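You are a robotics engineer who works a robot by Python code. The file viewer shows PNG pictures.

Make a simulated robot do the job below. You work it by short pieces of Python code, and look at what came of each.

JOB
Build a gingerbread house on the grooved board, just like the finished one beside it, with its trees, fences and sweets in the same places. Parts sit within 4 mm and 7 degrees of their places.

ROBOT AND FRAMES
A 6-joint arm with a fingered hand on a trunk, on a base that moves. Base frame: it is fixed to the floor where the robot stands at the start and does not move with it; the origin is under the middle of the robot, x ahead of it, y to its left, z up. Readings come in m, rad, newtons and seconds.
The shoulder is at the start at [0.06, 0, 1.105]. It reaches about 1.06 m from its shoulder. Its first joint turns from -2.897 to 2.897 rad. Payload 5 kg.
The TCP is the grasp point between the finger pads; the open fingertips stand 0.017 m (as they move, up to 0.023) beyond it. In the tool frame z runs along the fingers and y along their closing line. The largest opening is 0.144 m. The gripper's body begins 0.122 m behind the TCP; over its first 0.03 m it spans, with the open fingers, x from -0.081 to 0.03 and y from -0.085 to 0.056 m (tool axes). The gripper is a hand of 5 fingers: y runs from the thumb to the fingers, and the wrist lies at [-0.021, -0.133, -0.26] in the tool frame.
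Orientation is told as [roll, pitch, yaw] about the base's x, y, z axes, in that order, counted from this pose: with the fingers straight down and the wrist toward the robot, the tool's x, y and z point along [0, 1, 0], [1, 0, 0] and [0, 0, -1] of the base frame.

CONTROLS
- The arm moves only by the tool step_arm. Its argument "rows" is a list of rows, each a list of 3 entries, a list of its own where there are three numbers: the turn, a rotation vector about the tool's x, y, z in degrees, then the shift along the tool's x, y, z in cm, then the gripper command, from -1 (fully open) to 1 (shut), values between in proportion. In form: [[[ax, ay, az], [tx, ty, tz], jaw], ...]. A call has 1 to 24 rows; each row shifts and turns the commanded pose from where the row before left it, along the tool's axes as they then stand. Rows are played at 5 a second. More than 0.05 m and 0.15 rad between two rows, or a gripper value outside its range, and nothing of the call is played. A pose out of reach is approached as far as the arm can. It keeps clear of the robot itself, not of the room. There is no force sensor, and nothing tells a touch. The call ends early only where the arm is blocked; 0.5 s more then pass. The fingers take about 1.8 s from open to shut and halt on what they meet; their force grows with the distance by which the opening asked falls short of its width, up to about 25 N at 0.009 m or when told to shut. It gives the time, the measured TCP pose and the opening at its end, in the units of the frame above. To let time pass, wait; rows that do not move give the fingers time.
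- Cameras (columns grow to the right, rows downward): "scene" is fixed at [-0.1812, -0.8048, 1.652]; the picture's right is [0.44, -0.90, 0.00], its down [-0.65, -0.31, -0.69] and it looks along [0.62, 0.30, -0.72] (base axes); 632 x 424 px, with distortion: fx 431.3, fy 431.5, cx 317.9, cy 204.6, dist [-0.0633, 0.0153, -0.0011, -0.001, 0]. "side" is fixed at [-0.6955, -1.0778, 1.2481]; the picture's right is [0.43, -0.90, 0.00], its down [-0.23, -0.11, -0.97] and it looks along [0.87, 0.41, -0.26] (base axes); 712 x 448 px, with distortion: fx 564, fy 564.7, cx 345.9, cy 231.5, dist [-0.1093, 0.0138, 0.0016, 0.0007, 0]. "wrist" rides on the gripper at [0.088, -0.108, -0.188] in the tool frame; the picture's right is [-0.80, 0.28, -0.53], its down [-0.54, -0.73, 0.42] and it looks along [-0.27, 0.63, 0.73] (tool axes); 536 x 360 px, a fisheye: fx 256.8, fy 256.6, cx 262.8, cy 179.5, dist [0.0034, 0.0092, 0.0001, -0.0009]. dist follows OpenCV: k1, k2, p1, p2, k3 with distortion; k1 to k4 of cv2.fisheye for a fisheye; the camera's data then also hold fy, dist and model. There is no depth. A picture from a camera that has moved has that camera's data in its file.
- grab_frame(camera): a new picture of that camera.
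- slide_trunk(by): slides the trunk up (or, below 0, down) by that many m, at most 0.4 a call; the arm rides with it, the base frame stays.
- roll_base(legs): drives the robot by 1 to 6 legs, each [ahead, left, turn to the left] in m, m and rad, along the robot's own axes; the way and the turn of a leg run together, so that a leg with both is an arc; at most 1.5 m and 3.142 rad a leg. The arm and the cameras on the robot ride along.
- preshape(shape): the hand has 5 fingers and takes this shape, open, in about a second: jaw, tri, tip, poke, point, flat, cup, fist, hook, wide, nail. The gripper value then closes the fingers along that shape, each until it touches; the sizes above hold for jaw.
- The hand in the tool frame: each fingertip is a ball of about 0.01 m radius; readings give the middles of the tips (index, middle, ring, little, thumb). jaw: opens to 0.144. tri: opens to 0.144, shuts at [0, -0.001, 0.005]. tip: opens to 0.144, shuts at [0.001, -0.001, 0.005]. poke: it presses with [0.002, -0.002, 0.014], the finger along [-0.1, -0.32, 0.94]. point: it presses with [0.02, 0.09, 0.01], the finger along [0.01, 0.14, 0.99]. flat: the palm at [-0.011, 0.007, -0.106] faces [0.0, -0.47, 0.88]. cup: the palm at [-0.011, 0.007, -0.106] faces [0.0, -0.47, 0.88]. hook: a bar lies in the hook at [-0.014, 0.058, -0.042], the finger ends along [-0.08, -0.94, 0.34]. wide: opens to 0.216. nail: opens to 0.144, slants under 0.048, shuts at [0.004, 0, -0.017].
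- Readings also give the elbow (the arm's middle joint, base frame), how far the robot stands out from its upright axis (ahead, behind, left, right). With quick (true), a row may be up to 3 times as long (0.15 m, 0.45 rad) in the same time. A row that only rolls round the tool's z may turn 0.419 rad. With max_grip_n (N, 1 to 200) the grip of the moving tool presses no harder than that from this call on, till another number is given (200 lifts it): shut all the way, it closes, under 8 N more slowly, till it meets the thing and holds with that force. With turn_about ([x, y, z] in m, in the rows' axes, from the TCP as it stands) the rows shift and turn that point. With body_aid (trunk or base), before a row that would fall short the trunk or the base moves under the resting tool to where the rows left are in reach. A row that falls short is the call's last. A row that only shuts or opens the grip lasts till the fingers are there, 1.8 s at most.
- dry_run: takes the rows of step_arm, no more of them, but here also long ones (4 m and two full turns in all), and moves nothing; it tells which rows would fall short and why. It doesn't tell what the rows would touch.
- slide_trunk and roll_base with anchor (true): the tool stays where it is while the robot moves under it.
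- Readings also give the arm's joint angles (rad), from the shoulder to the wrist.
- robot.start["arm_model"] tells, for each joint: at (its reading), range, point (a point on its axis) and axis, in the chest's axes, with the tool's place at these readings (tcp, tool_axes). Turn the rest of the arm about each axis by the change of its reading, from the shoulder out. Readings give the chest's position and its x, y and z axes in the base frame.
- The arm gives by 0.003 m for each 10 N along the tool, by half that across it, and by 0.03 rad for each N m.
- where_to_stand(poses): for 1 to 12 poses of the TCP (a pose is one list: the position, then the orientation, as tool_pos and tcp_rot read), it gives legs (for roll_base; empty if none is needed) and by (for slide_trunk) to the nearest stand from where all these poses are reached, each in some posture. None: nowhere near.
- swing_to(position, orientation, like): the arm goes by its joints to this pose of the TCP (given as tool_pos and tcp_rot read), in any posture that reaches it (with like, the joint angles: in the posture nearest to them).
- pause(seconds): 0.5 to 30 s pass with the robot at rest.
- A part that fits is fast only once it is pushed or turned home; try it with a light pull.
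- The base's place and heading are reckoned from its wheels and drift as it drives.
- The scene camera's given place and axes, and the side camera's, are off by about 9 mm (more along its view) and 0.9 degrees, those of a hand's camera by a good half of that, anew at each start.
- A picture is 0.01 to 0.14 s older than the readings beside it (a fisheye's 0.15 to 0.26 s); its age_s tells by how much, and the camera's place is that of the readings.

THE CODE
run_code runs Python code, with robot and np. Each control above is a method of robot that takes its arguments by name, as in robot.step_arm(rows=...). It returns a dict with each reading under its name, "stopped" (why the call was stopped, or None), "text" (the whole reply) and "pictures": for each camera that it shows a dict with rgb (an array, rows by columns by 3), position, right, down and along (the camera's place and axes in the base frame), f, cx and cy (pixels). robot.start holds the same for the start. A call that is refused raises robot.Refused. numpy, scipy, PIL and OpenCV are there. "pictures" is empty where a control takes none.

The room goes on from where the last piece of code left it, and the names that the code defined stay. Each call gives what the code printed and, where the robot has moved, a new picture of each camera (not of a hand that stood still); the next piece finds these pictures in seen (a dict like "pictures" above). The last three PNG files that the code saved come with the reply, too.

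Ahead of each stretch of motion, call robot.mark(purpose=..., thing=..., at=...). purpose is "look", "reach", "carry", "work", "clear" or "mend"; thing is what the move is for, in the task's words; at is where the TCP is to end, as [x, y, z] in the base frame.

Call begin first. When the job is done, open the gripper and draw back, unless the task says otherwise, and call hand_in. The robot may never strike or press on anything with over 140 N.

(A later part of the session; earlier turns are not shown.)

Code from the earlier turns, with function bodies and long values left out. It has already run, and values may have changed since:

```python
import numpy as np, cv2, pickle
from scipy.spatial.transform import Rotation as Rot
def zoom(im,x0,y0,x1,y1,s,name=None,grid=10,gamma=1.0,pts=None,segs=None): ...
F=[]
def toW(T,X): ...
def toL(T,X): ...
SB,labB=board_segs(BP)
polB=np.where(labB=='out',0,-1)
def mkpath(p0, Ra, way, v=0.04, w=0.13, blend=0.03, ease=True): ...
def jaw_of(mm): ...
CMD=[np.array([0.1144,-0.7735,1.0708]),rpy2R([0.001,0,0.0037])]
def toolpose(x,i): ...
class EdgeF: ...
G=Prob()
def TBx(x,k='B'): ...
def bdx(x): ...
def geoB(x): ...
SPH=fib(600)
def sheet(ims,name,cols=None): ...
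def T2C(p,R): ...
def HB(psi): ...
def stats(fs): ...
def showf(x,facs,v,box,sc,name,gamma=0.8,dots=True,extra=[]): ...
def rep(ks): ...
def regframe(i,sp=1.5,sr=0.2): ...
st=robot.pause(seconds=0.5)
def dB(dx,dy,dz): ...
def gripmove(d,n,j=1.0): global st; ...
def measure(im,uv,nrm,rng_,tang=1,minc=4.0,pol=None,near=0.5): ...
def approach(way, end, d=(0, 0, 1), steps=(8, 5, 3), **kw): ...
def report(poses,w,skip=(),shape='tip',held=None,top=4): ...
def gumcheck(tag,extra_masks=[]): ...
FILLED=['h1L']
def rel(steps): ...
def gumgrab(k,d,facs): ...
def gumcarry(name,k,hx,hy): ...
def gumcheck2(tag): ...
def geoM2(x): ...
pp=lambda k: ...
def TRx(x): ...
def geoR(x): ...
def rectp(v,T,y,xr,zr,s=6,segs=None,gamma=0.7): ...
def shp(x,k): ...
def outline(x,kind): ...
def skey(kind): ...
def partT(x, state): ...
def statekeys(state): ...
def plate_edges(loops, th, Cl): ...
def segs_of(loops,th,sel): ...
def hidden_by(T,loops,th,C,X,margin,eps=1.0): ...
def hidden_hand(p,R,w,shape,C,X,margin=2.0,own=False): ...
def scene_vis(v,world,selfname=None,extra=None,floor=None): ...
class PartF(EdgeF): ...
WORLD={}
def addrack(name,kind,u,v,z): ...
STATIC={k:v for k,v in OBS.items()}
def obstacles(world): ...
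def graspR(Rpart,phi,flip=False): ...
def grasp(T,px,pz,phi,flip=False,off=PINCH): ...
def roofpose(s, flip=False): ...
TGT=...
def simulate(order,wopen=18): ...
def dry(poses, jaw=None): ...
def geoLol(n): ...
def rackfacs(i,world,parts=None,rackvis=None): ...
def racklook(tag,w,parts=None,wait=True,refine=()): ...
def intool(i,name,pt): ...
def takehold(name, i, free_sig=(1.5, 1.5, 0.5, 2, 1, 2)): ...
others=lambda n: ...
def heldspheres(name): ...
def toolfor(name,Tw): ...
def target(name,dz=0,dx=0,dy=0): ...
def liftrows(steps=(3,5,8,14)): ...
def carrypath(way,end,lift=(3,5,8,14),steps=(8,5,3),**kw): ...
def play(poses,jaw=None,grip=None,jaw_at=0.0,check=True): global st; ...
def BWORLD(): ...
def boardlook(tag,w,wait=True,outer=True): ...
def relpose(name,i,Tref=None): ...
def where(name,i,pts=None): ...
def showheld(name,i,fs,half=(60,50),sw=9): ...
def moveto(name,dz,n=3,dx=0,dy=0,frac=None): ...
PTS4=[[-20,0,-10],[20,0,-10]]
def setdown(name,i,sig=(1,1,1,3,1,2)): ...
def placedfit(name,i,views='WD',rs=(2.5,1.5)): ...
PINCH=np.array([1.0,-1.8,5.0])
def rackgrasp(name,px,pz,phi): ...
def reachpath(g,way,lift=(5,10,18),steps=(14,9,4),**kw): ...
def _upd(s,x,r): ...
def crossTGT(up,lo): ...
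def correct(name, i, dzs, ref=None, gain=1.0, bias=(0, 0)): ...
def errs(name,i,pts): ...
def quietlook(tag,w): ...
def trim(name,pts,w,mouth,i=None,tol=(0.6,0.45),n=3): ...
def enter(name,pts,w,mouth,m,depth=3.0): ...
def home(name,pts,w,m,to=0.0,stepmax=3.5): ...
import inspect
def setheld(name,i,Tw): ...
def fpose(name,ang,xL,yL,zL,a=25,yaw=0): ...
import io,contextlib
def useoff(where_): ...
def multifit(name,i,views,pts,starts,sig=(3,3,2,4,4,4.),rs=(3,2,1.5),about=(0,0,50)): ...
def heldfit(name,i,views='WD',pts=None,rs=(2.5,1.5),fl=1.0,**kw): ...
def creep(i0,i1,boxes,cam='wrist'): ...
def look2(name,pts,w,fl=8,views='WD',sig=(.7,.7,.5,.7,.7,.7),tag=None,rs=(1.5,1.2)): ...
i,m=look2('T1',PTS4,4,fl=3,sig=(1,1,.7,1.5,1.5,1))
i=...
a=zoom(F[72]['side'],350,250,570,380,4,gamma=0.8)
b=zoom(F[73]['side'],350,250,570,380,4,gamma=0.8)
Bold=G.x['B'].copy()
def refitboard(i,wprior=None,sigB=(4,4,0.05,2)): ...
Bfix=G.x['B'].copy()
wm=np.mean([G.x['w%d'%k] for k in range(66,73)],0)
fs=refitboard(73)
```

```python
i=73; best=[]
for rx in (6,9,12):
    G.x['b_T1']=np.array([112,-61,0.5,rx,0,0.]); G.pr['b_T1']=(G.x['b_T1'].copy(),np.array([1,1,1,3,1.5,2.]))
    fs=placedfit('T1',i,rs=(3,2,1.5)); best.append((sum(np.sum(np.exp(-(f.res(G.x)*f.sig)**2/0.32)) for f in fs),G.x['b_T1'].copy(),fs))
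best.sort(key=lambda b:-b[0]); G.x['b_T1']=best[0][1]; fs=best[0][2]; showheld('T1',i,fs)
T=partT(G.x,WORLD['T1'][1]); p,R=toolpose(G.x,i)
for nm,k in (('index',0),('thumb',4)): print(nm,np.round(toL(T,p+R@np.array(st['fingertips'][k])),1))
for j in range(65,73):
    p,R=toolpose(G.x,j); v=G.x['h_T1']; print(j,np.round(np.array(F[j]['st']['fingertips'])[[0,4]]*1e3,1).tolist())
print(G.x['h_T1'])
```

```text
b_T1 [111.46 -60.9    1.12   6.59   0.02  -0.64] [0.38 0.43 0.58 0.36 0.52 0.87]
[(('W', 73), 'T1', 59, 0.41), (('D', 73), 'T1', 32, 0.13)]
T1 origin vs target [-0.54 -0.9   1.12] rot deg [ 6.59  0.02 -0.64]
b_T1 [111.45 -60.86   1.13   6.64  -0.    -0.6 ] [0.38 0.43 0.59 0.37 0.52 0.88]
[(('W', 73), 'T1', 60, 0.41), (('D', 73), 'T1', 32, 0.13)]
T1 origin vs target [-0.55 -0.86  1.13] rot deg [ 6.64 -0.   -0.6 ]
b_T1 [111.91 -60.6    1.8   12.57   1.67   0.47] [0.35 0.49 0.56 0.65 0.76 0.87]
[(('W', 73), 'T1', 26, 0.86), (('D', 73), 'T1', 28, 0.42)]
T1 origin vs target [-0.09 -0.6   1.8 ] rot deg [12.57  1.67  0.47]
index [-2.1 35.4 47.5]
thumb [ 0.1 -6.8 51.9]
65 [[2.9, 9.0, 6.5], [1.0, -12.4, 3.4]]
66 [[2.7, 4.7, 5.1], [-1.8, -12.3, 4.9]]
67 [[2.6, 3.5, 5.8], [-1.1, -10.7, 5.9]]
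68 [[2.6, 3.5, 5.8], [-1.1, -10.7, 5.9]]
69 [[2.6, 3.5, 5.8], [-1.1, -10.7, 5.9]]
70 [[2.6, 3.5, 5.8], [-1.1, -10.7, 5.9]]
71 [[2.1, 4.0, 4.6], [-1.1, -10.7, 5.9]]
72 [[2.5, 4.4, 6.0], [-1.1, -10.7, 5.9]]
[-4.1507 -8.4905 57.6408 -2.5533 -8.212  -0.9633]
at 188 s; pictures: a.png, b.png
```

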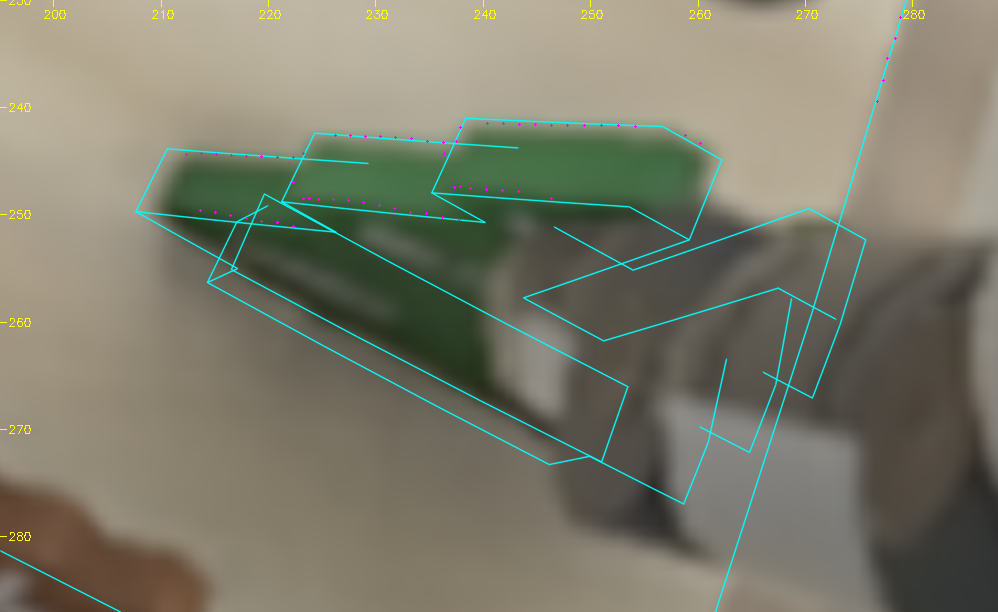

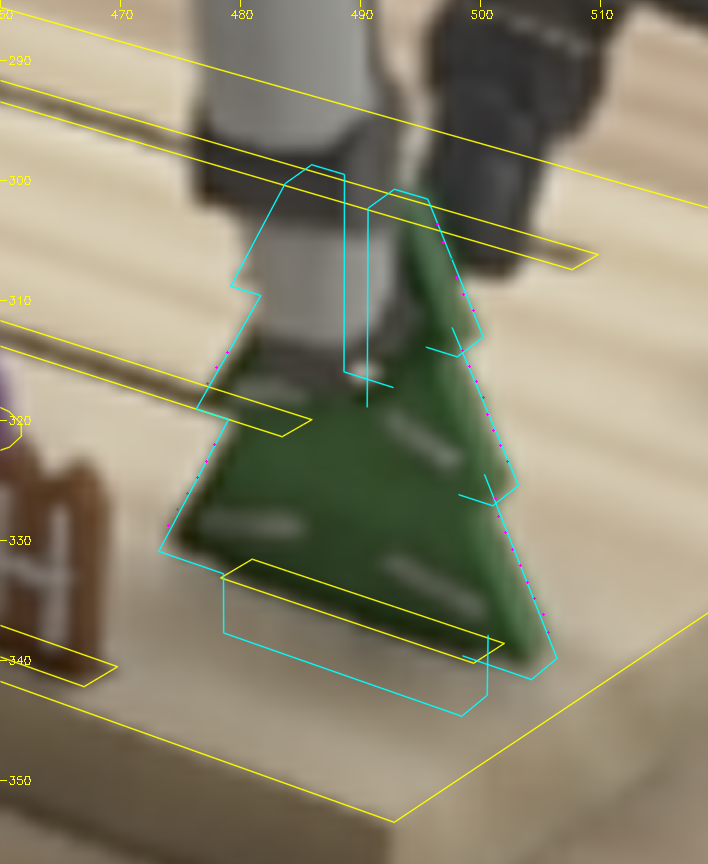

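```python
def thumbrel(name,i):
    T=partT(G.x,WORLD[name][1]); p,R=toolpose(G.x,i); tp=np.array(F[i]['st']['fingertips'])
    print('index',np.round(toL(T,p+R@tp[0]),1),'thumb',np.round(toL(T,p+R@tp[4]),1))
st=robot.pause(seconds=2.5)
i=boardlook('T1wait',20,wait=False); G.pr['b_T1']=(G.x['b_T1'].copy(),np.array([1,1,1,3,1.5,2.]))
fs=placedfit('T1',i,rs=(4,3,2,1.5)); thumbrel('T1',i); showheld('T1',i,fs)
```

```text
w74 [-0.08 -0.08  0.34 -0.02  0.03  0.05] [0.09 0.18 0.21 0.06 0.05 0.03]
[(('W', 74), 'board', 660, 0.16)]
true-cmd [ 0.4   2.94 -0.49] [ 0.06  0.15 -0.31]
b_T1 [111.45 -60.76   1.28   6.61   0.54  -0.56] [0.37 0.43 0.58 0.36 0.52 0.83]
[(('W', 74), 'T1', 63, 0.45), (('D', 74), 'T1', 32, 0.24)]
T1 origin vs target [-0.55 -0.76  1.28] rot deg [ 6.61  0.54 -0.56]
index [-2.3 34.6 47.9] thumb [-0.8 -6.6 52.2]
at 191 s; pictures: scene, wrist, side, a.png, b.png
```

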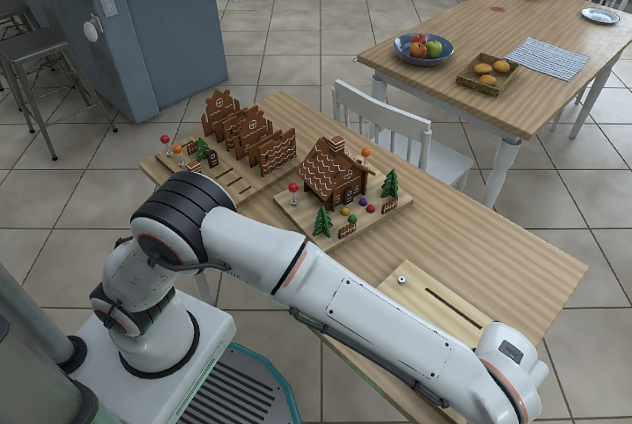

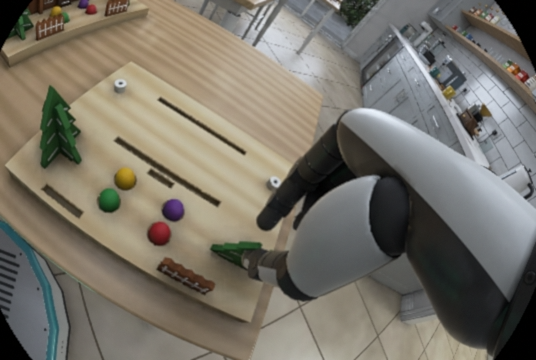

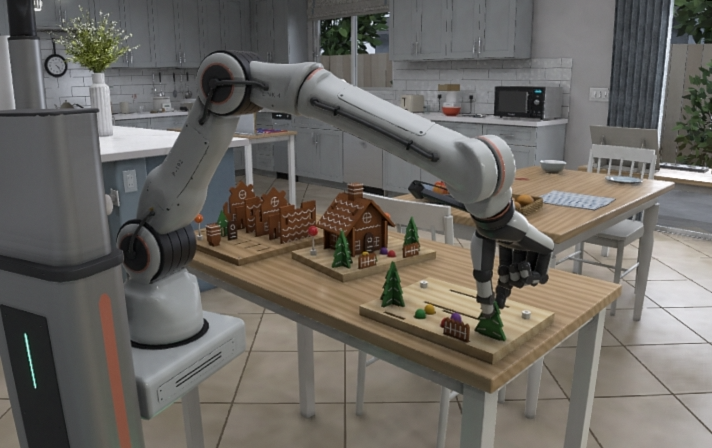

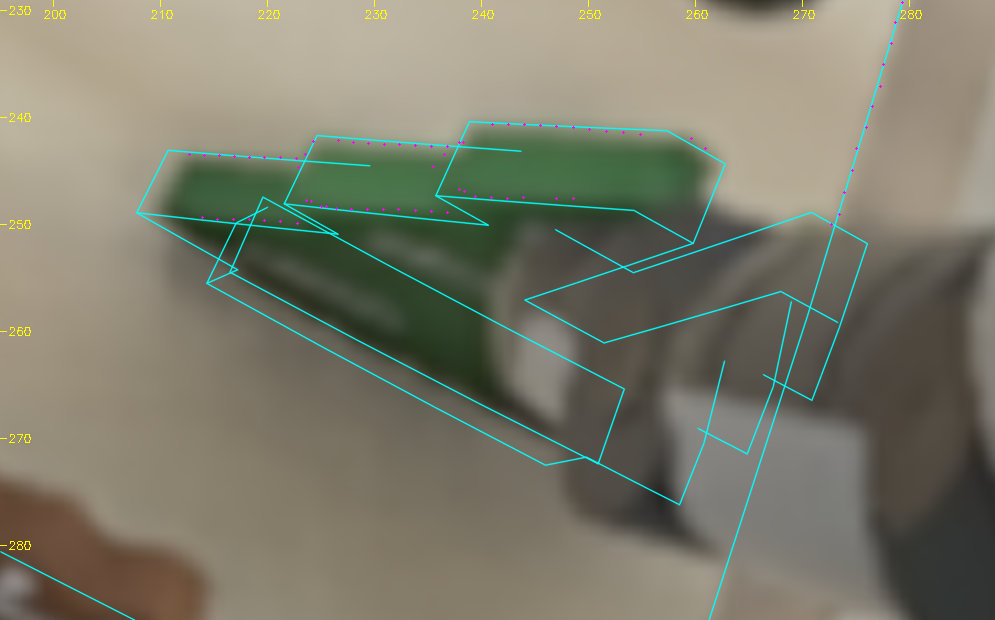

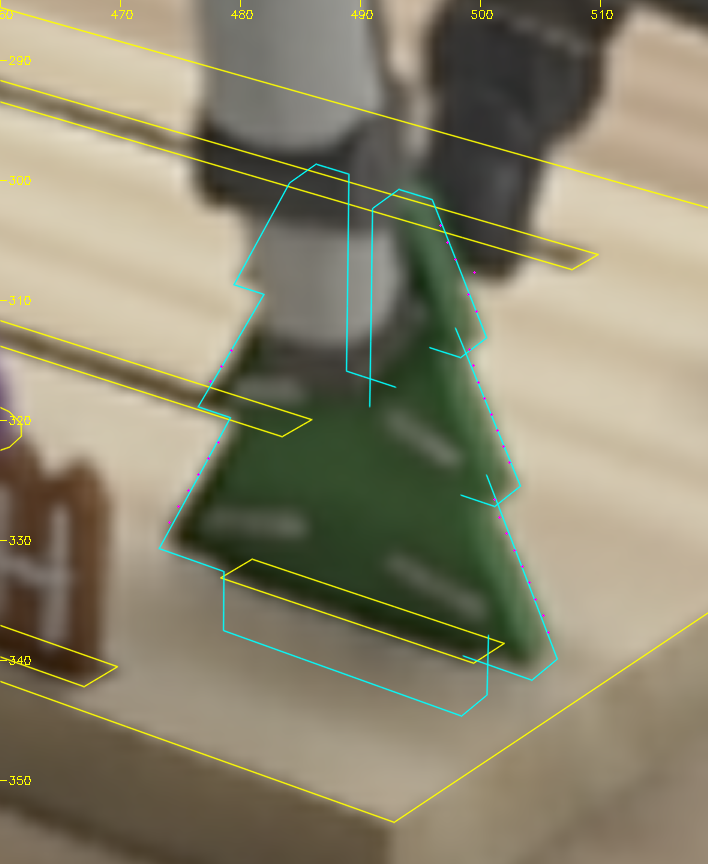

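```python
ims=[zoom(F[k]['wrist'],205,215,305,295,5.5,gamma=0.6) for k in (64,65,66,72,73,74)]
sheet(ims,'a.png',3)
ims=[zoom(F[k]['side'],468,280,518,345,9,gamma=0.6) for k in (72,73,74)]
sheet(ims,'b.png',3)
for k in (63,64,73,74): print(k,np.round(np.array(F[k]['st']['fingertips'])[[0,4]]*1e3,1).tolist(),F[k]['st']['width'])
bx=[(250,255,266,275),(258,262,280,280)]
creep(64,73,bx);creep(64,74,bx);creep(64,63,bx); creep(73,74,[(212,240,240,262)])
print(SPH if not callable(SPH) else '')
```

```text
63 [[0.8, 19.6, 5.9], [0.6, -20.8, 4.0]] 0.0201
64 [[0.8, 19.6, 5.9], [0.6, -20.8, 4.0]] 0.0201
73 [[1.0, 19.4, 5.2], [-0.3, -23.1, 4.1]] 0.0211
74 [[1.0, 19.4, 5.2], [0.3, -22.0, 4.2]] 0.0196
creep px [(-0.42, 1.63, 0.983), (-0.41, 1.63, 0.979)]
creep px [(0.18, 0.13, 0.983), (0.18, 0.03, 0.985)]
creep px [(0.09, -0.09, 0.995), (0.12, -0.11, 0.996)]
creep px [(0.25, -0.58, 0.995)]
[[ 0.0209 -0.0538  0.9983]
 [-0.0896  0.0442  0.995 ]
 [ 0.1237  0.036   0.9917]
 ...
 [ 0.0204 -0.1272 -0.9917]
 [-0.0783  0.062  -0.995 ]
 [ 0.0576  0.0041 -0.9983]]
at 191 s; pictures: a.png, b.png
```

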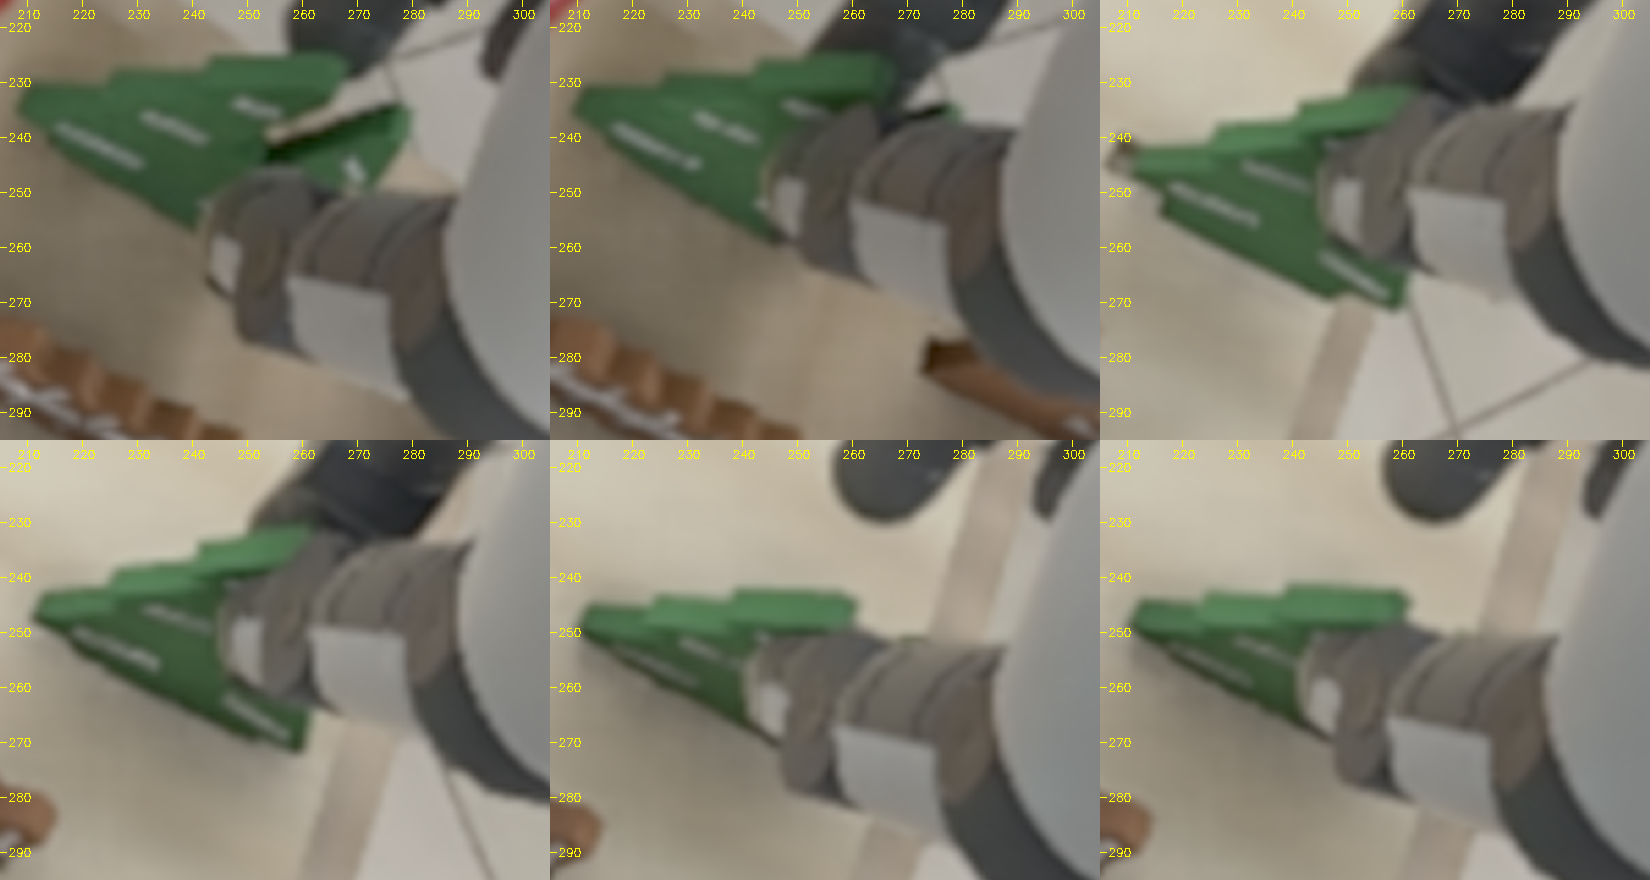

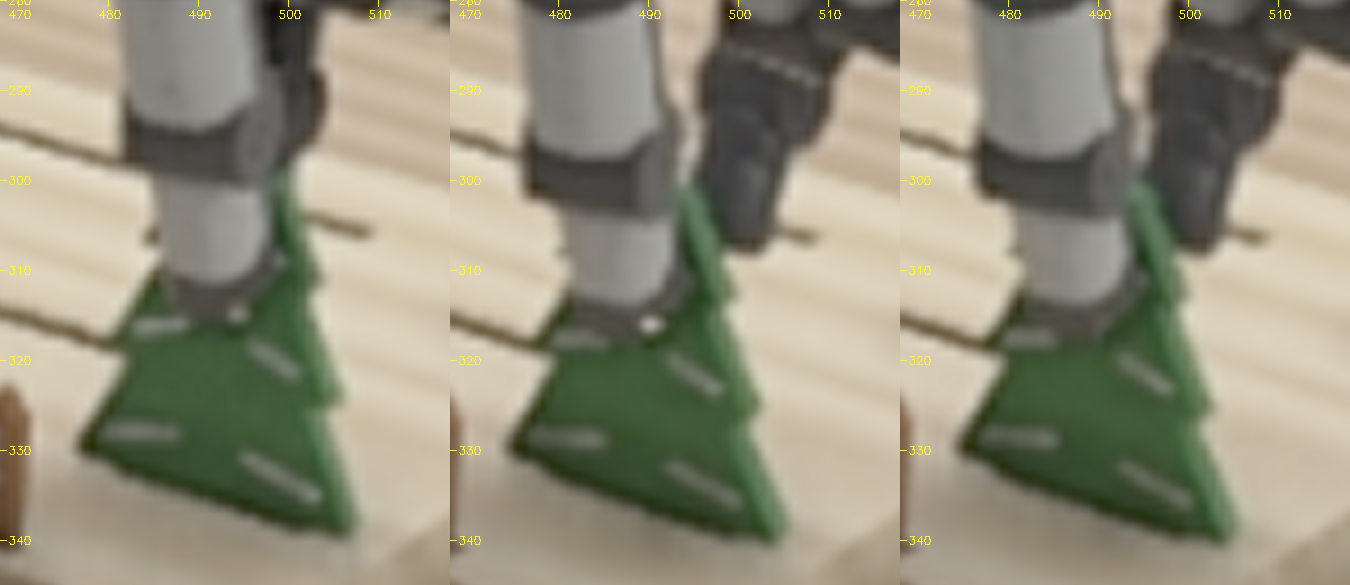

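```python
robot.mark(purpose='mend',thing='right tree, lower half',at=list(CMD[0]+dB(0,0,-4)))
rel([(0,0,-1.5),(0,0,-3),(0,0,-4.2)])
def leanfit(name,i,starts=(-4,-1,2,5,8),base=(112,-60)):
    k=WORLD[name][1][1]; best=[]
    for rx in starts:
        G.x[k]=np.array([base[0],base[1]-rx*0.1,0.5,rx,0,0.]); G.pr[k]=(G.x[k].copy(),np.array([1,1,1,3,1.5,2.]))
        with contextlib.redirect_stdout(io.StringIO()): fs=placedfit(name,i,rs=(3,2,1.5))
        best.append((sum(np.sum(np.exp(-(f.res(G.x)*f.sig)**2/0.32)) for f in fs),G.x[k].copy(),fs))
    best.sort(key=lambda b:-b[0]); G.x[k]=best[0][1]; print([(round(b[0]),np.round(b[1],1).tolist()) for b in best[:3]]); return best[0][2]
i=boardlook('T1slide',20); fs=leanfit('T1',i); thumbrel('T1',i); showheld('T1',i,fs)
```

```text
t 191.6 rows 3 read-cmd mm [-0.2  2.3  2.5] deg [-0.07  0.07 -0.46] width 17.4 trunk [-0.364, 0.226]
w75 [0.96 0.05 0.01 0.   0.05 0.05] [0.09 0.18 0.21 0.06 0.05 0.03]
[(('W', 75), 'board', 659, 0.16)]
true-cmd [-0.74  2.49  2.87] [-0.01  0.25 -0.35]
[(82, [111.6, -60.7, 0.6, 6.0, 0.6, -0.4]), (82, [111.6, -60.8, 0.7, 6.1, 0.6, -0.5]), (81, [111.6, -60.7, 0.5, 5.9, 0.5, -0.5])]
index [-1.6 33.1 48.2] thumb [-0.3 -6.8 51.9]
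at 192 s; pictures: scene, wrist, side, a.png, b.png
```

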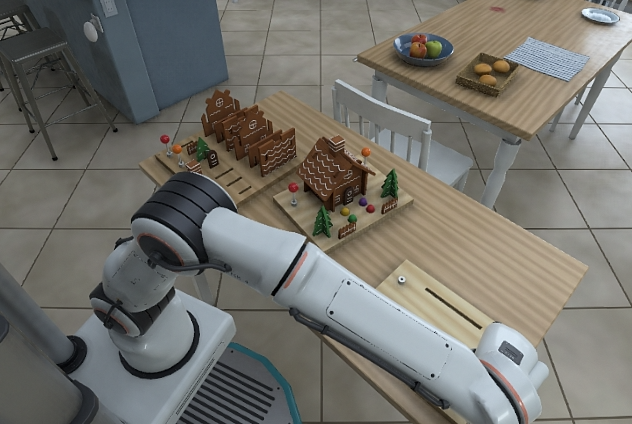

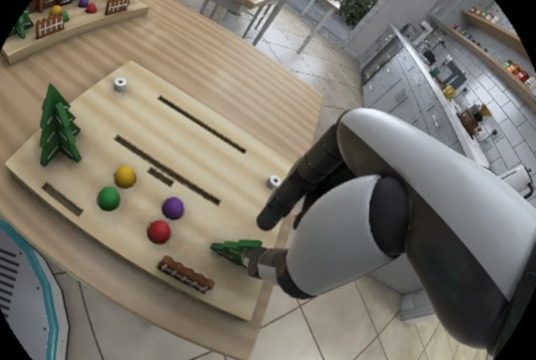

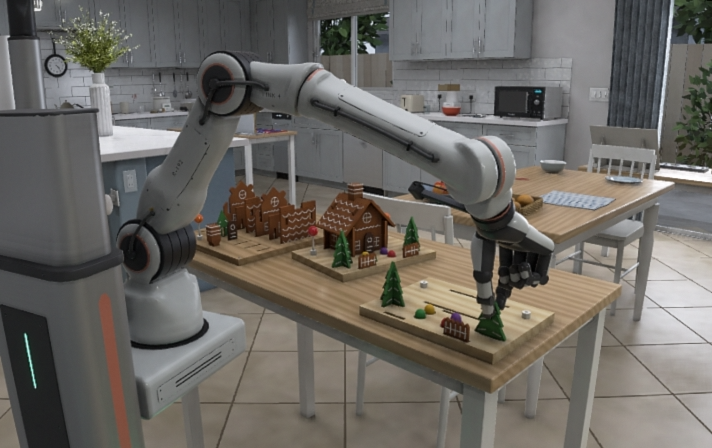

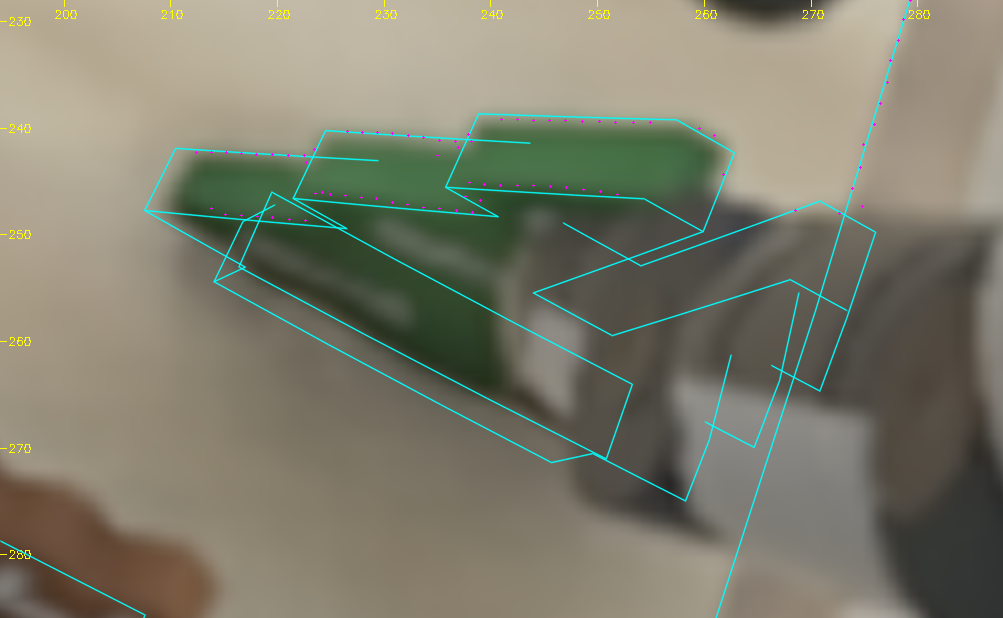

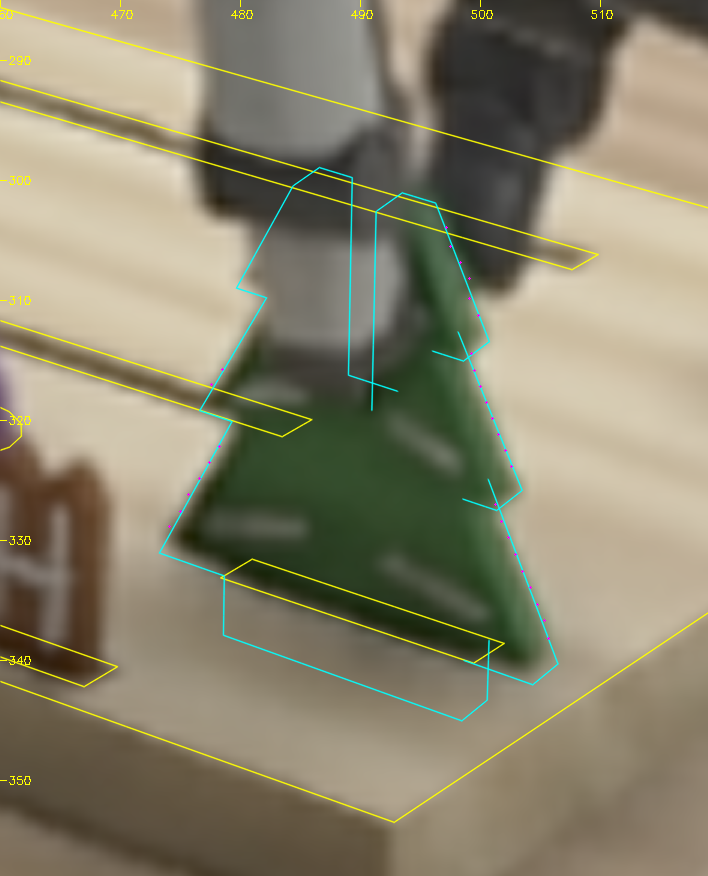

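```python
def twist(ptool,axis,angs,shifts=None):
    c=CMD[0]+CMD[1]@np.array(ptool)*1e-3; out=[]
    for k,a in enumerate(angs):
        Rr=Rot.from_rotvec(np.array(axis,float)*np.radians(a)).as_matrix()
        out.append((c+Rr@(CMD[0]-c)+(dB(*shifts[k]) if shifts else 0),Rr@CMD[1]))
    return out
ps=twist((0.3,-20.5,4),(0,0,1),(3,8,13,18))
OBS=obstacles(WORLD); report(ps,20,skip=('T1',))
robot.mark(purpose='mend',thing='right tree, lower half',at=list(ps[-1][0]))
play(ps)
i=boardlook('T1twist',20); print(G.x['w%d'%i]); fs=leanfit('T1',i); thumbrel('T1',i); showheld('T1',i,fs)
```

```text
4 rows err 0.0 smin 0.094 step 0.09 q [ 1.54  0.62  0.    1.27  0.22  1.61 -2.2 ] [(30.5, 'F2', 'thumb', 10), (36.8, 'board', 'thumb', 0), (56.3, 'table', 'thumb', 0), (62.8, 'gPur', 'index', 11)]
t 193.3 rows 4 read-cmd mm [-2.9  2.2 -0.4] deg [-0.03 -0.24 -0.18] width 18.7 trunk [-0.364, 0.226]
w76 [ 0.85 -0.41  0.29 -0.11  0.04 -0.  ] [0.1  0.18 0.25 0.07 0.06 0.04]
[(('W', 76), 'board', 586, 0.17)]
true-cmd [-1.5   2.15 -0.38] [ 0.05 -0.16 -0.15]
[ 0.8497 -0.4083  0.2852 -0.1084  0.0418 -0.0005]
[(103, [111.5, -60.3, 0.3, -0.9, -0.0, -0.3]), (102, [111.4, -60.3, 0.3, -0.9, -0.0, -0.3]), (101, [111.5, -60.3, 0.4, -0.8, -0.1, -0.3])]
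index [-12.6  23.7  48.9] thumb [  2.3 -14.7  47.1]
at 194 s; pictures: scene, wrist, side, a.png, b.png
```

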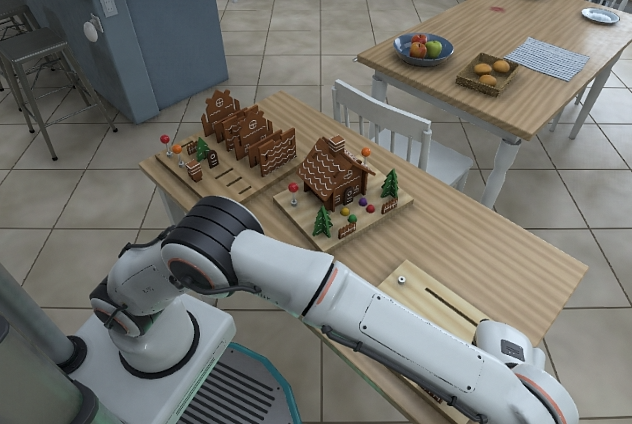

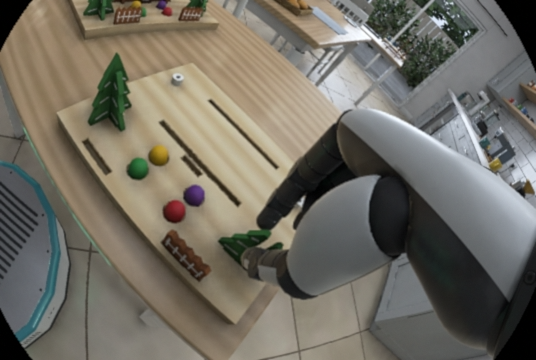

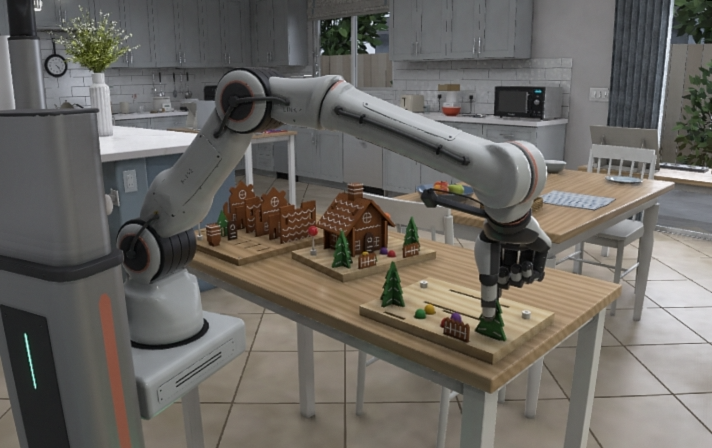

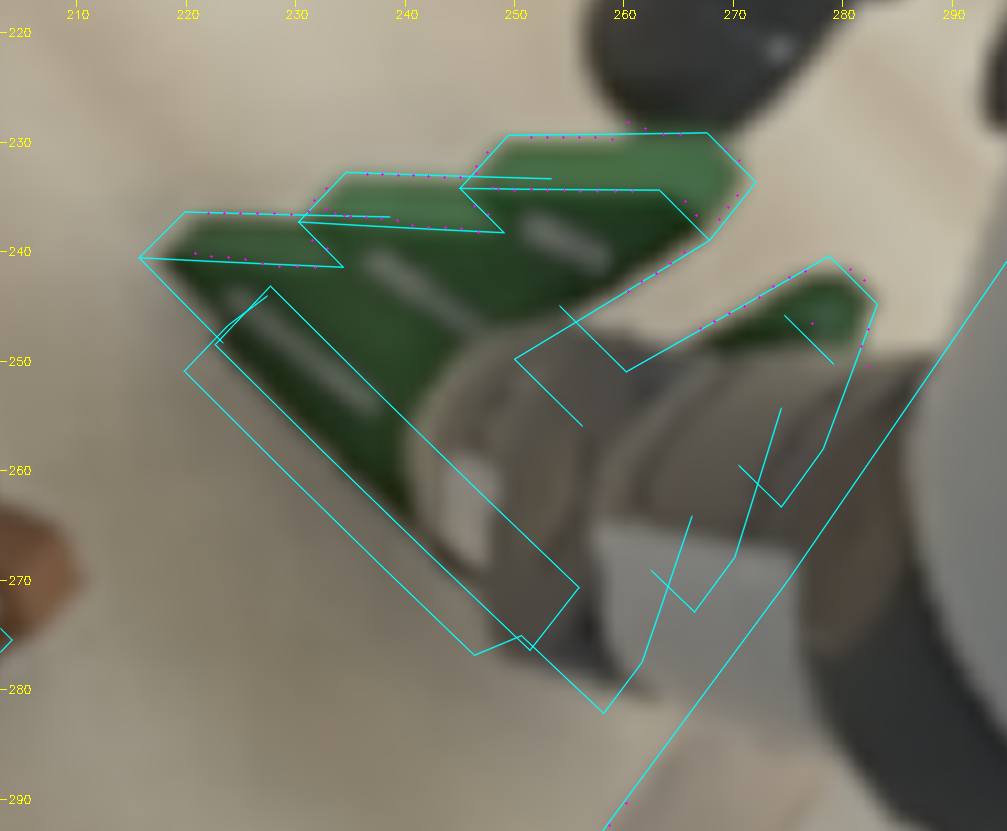

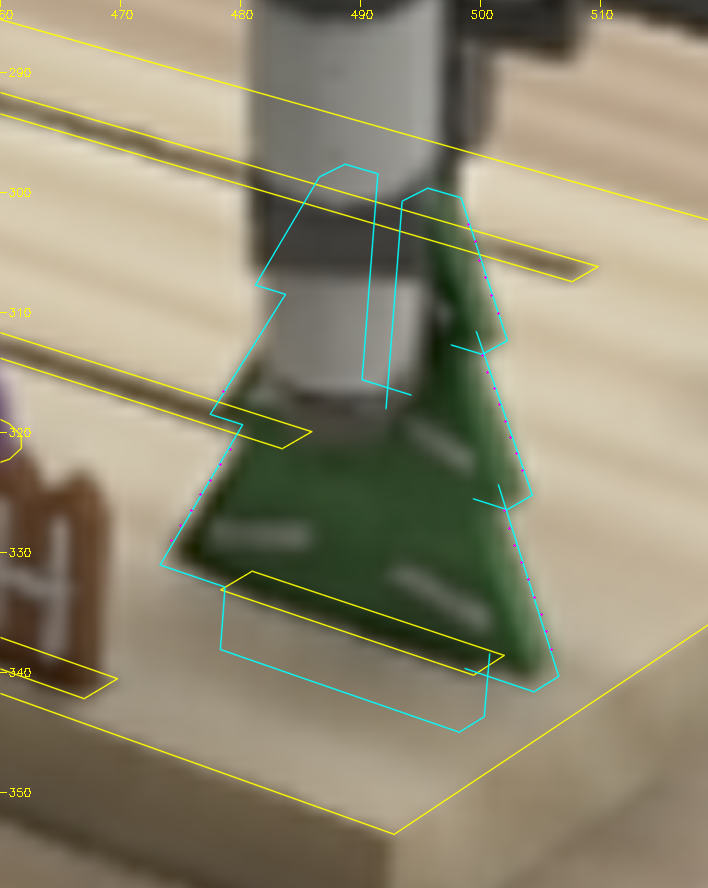

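```python
OBS=obstacles(WORLD); useoff('R')
g=rackgrasp('T2',0,73,5)
up=[(CMD[0]+dB(0,-2,3),CMD[1]),(CMD[0]+dB(0,-3.5,12),CMD[1]),(CMD[0]+dB(0,-3.5,32),CMD[1])]
way=[(CMD[0]+[0.01,0.015,0.085],CMD[1]),(np.array([0.44,-0.61,1.0]),HB(35)),(np.array([0.50,-0.41,1.04]),HB(58)),(np.array([0.55,-0.20,1.02]),HB(85)),(g[0]+[0,-0.005,0.075],g[1])]
def frompath(up,way,end,steps=(14,9,4),**kw):
    kw={**dict(v=0.047,w=0.149),**kw}
    tot=sum(steps)*1e-3; poses=up+mkpath(up[-1][0],up[-1][1],way+[(end[0]+[0,0,tot],end[1])],**kw); r=tot
    for s in steps: r-=s*1e-3; poses.append((end[0]+[0,0,r],end[1]))
    return poses
ps=frompath(up,way,T2C(*g)); report(ps,20,top=6); dry(ps); print(STATIC.keys())
```

```text
29 rows err 0.0 smin 0.091 step 0.12 q [-0.24  0.13  0.    1.91  0.48  0.92 -1.7 ] [(-1.5, 'T1', 'thumb', 0), (6.3, 'T2', 'thumb', 86), (15.3, 'door', 'thumb', 86), (30.0, 'F1', 'index', 86), (30.4, 'F2', 'thumb', 2), (36.7, 'R1', 'little', 86)]
every row is in reach
dict_keys(['table', 'board', 'mboard', 'mhouse', 'mchim', 'mtree-1', 'mtreeX-1', 'mfence-1', 'mlol-1', 'sock-1', 'mtree1', 'mtreeX1', 'mfence1', 'mlol1', 'sock1', 'gGrn', 'gRed', 'gPur', 'gYel', 'chair', 'rack'])
at 194 s; pictures: scene, wrist, side
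```

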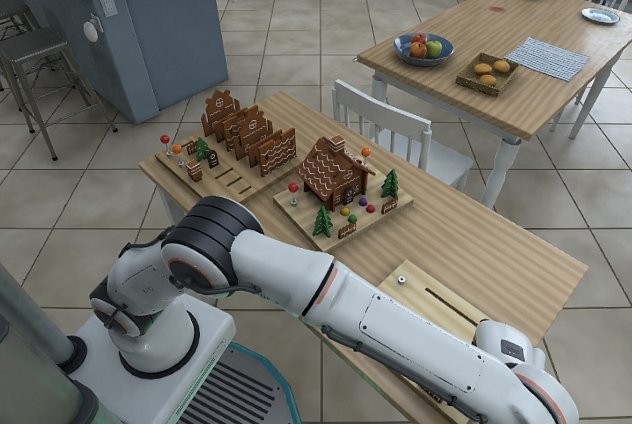

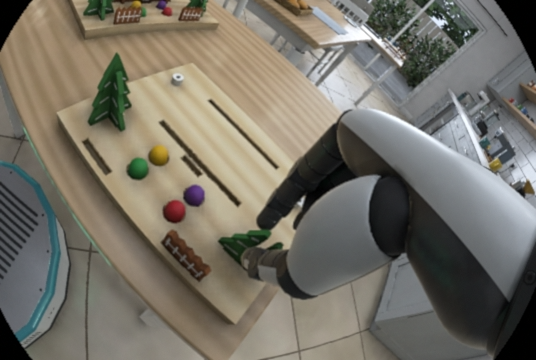

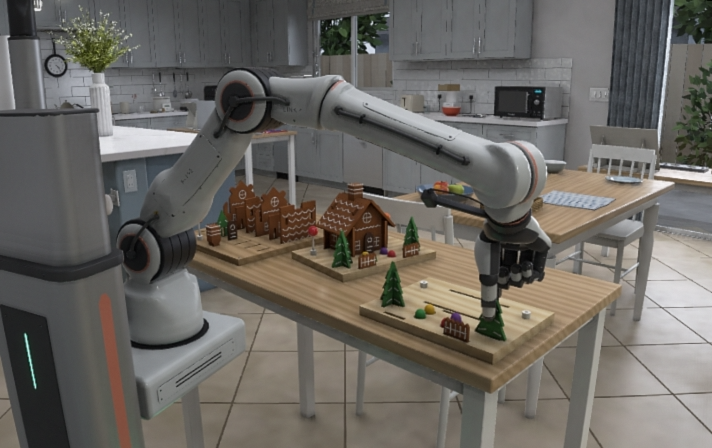

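```python
def shiftstatic(Bo):
    xo=dict(G.x); xo['B']=Bo; To=TBx(xo); Tn=TBx(G.x)
    for k in ('board','sock-1','sock1','gGrn','gRed','gPur','gYel'):
        T,lp,th=STATIC[k]; STATIC[k]=((toW(Tn,toL(To,T[0])),Tn[1]@To[1].T@T[1]),lp,th)
shiftstatic(Bold); OBS=obstacles(WORLD)
up=[(CMD[0]+dB(0,-3,0.5),CMD[1]),(CMD[0]+dB(0,-4,9),CMD[1]),(CMD[0]+dB(0,-4,30),CMD[1])]
ps=frompath(up,way,T2C(*g)); report(ps,20,top=4)
robot.mark(purpose='reach',thing='right tree, upper half',at=list(g[0]))
play(ps)
i=racklook('aroundT2',20)
k='r_T2'; G.pr[k]=(G.x[k].copy(),np.array([1.5,1.5,0.5,1,1,1.]))
fs=[PartF(('W',i),'T2',WORLD)]; G.solve(fs,free=[k],rs=(2.5,1.5)); rep([k]); stats(fs)
e=intool(i,'T2',[0,0,73])-PINCH; print(e)
showf(G.x,F[i]['facs']+fs,('W',i),(100,60,400,340),3.5,'a.png',gamma=0.7)
```

```text
30 rows err 0.0 smin 0.091 step 0.12 q [-0.24  0.13  0.    1.91  0.48  0.92 -1.7 ] [(-1.2, 'T1', 'thumb', 0), (6.3, 'T2', 'thumb', 89), (15.3, 'door', 'thumb', 89), (28.5, 'F2', 'thumb', 2)]
t 201.3 rows 30 read-cmd mm [ 2.5  2.5 -1.1] deg [ 0.06 -0.   -0.01] width 18.1 trunk [-0.364, 0.226]
w77 [-0.42 -1.04 -1.13 -0.15  0.17  0.08] [0.09 0.08 0.16 0.07 0.08 0.04]
true-cmd [ 1.41  2.07 -1.88] [0.1  0.15 0.12]
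r_T2 [ 97.31 217.59  -9.18   0.09   0.16   0.29] [0.75 0.65 0.49 0.49 0.55 0.88]
[(('W', 77), 'T2', 64, 0.32)]
[-0.8235 -1.0594 -1.781 ]
at 202 s; pictures: scene, wrist, side, a.png
```

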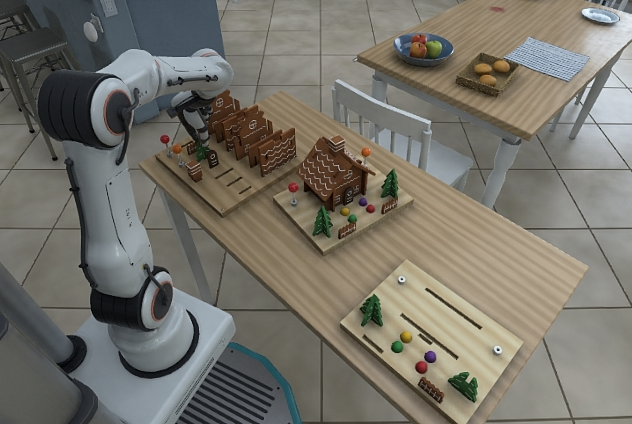

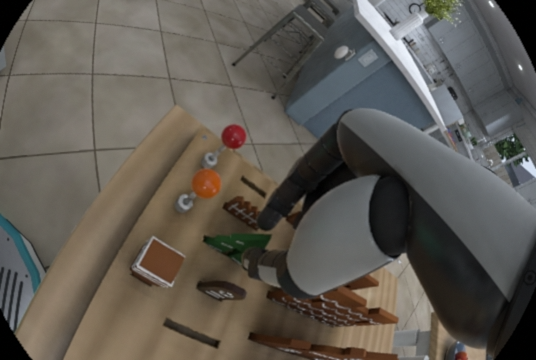

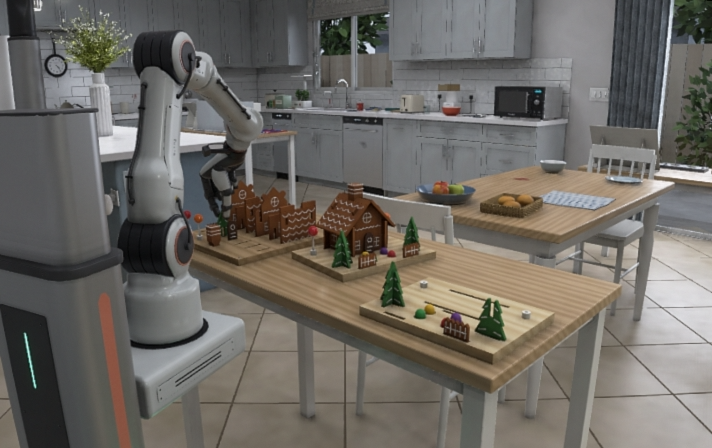

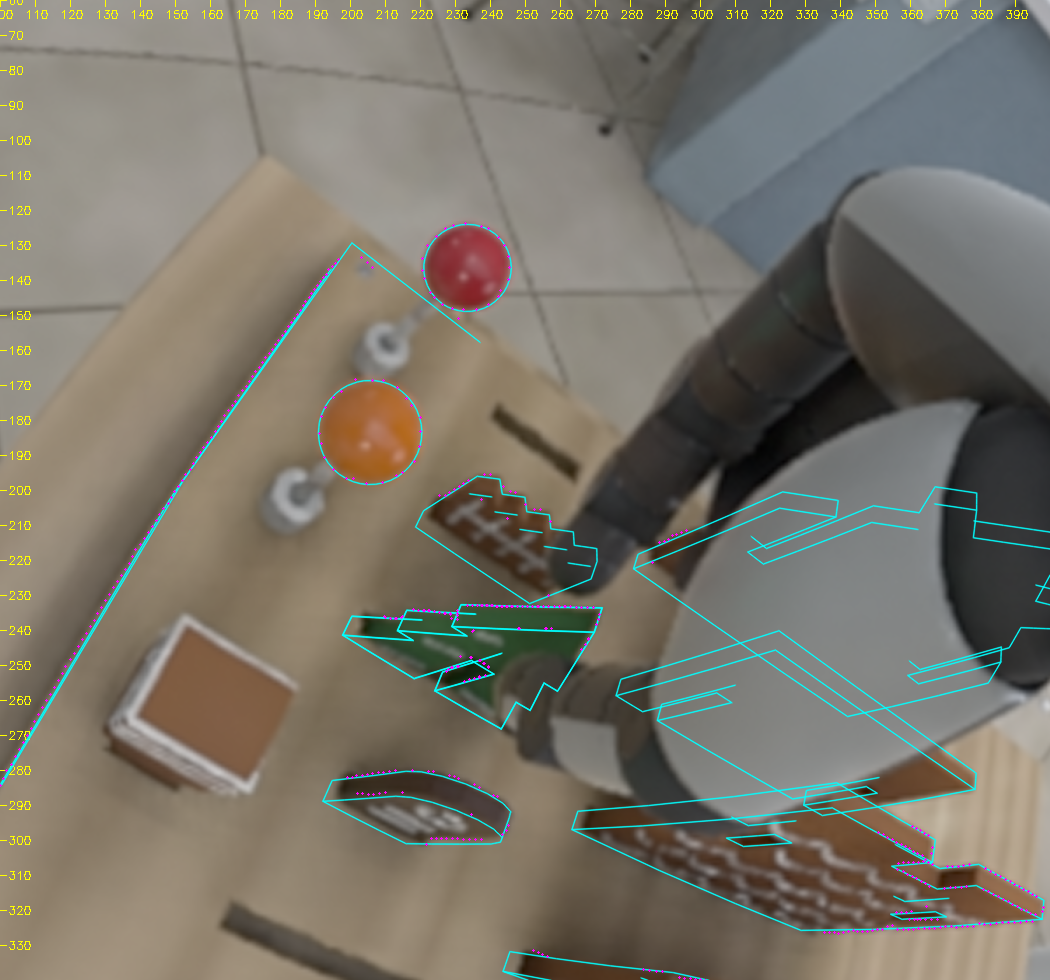

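```python
d=CMD[1]@np.array([e[0]*0.9,e[1]*0.9,0])*1e-3
gripmove(d,12)
i=racklook('gripT2',4,others('T2')); fs=takehold('T2',i); showf(G.x,fs,('W',i),(190,200,310,290),8,'a.png',gamma=0.7)
# the standing lower half, from the fixed cameras
G.pr['b_T1']=(G.x['b_T1'].copy(),np.array([.4,.5,.3,2,.5,1.]))
fs=placedfit('T1',i,'DS')
crossTGT('T2','T1'); print(TGT['T2'][0])
OBS=obstacles(WORLD); useoff('B')
e=T2C(*toolfor('T2',target('T2',82)))
print(e[0],np.round(np.degrees(Rot.from_matrix(e[1]@HB(-90).T).as_rotvec()),1))
way=[(CMD[0]+[-0.005,-0.01,0.125],CMD[1]),(np.array([0.53,-0.25,1.05]),HB(65)),(np.array([0.50,-0.41,1.075]),HB(30)),(np.array([0.42,-0.63,1.06]),HB(-20)),(e[0]+[0.02,0.04,0.04],HB(-82)@(HB(-90).T@e[1]))]
ps=carrypath(way,e); report(ps,4,held=heldspheres('T2'),top=6); dry(ps)
```

```text
t 203.1 width 3.5 None tips [[2.7, 11.1, 6.4], [-13.4, -4.5, -70.3], [-0.5, -13.4, 4.0]] read-cmd [ 1.9  1.9 -1.2]
w78 [-0.44 -0.16 -0.99 -0.07  0.21  0.16] [0.09 0.09 0.16 0.07 0.08 0.04]
true-cmd [ 1.77  1.65 -2.7 ] [0.07 0.18 0.13]
r_T2 [ 97.42 217.94  -9.18  -0.04  -0.13   0.95] [0.69 0.72 0.49 0.66 0.53 1.11]
[(('W', 78), 'T2', 55, 0.23)]
h_T2 [ 7.5322 -1.1751 75.0941] [-0.02  4.67  0.83]
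b_T1 [111.44 -60.25   0.34  -0.3   -0.12  -0.08] [0.24 0.39 0.26 0.64 0.31 0.76]
[(('D', 78), 'T1', 61, 0.17), (('S', 78), 'T1', 29, 0.58)]
T1 origin vs target [-0.56 -0.25  0.34] rot deg [-0.3  -0.12 -0.08]
[111.4392 -60.2481   0.    ]
[ 0.2193 -0.9154  0.9775] [ 1.5  4.7 -0.9]
37 rows err 0.0 smin 0.092 step 0.12 q [ 1.18  0.21  0.    1.59 -0.9   1.13  0.65] [(-9.0, 'rack', 'held', 0), (8.8, 'table', 'held', 0), (10.4, 'T1', 'held', 110), (21.8, 'door', 'thumb', 0), (23.3, 'lolO', 'held', 15), (36.6, 'R1', 'little', 0)]
every row is in reach
at 204 s; pictures: scene, wrist, side, a.png
```

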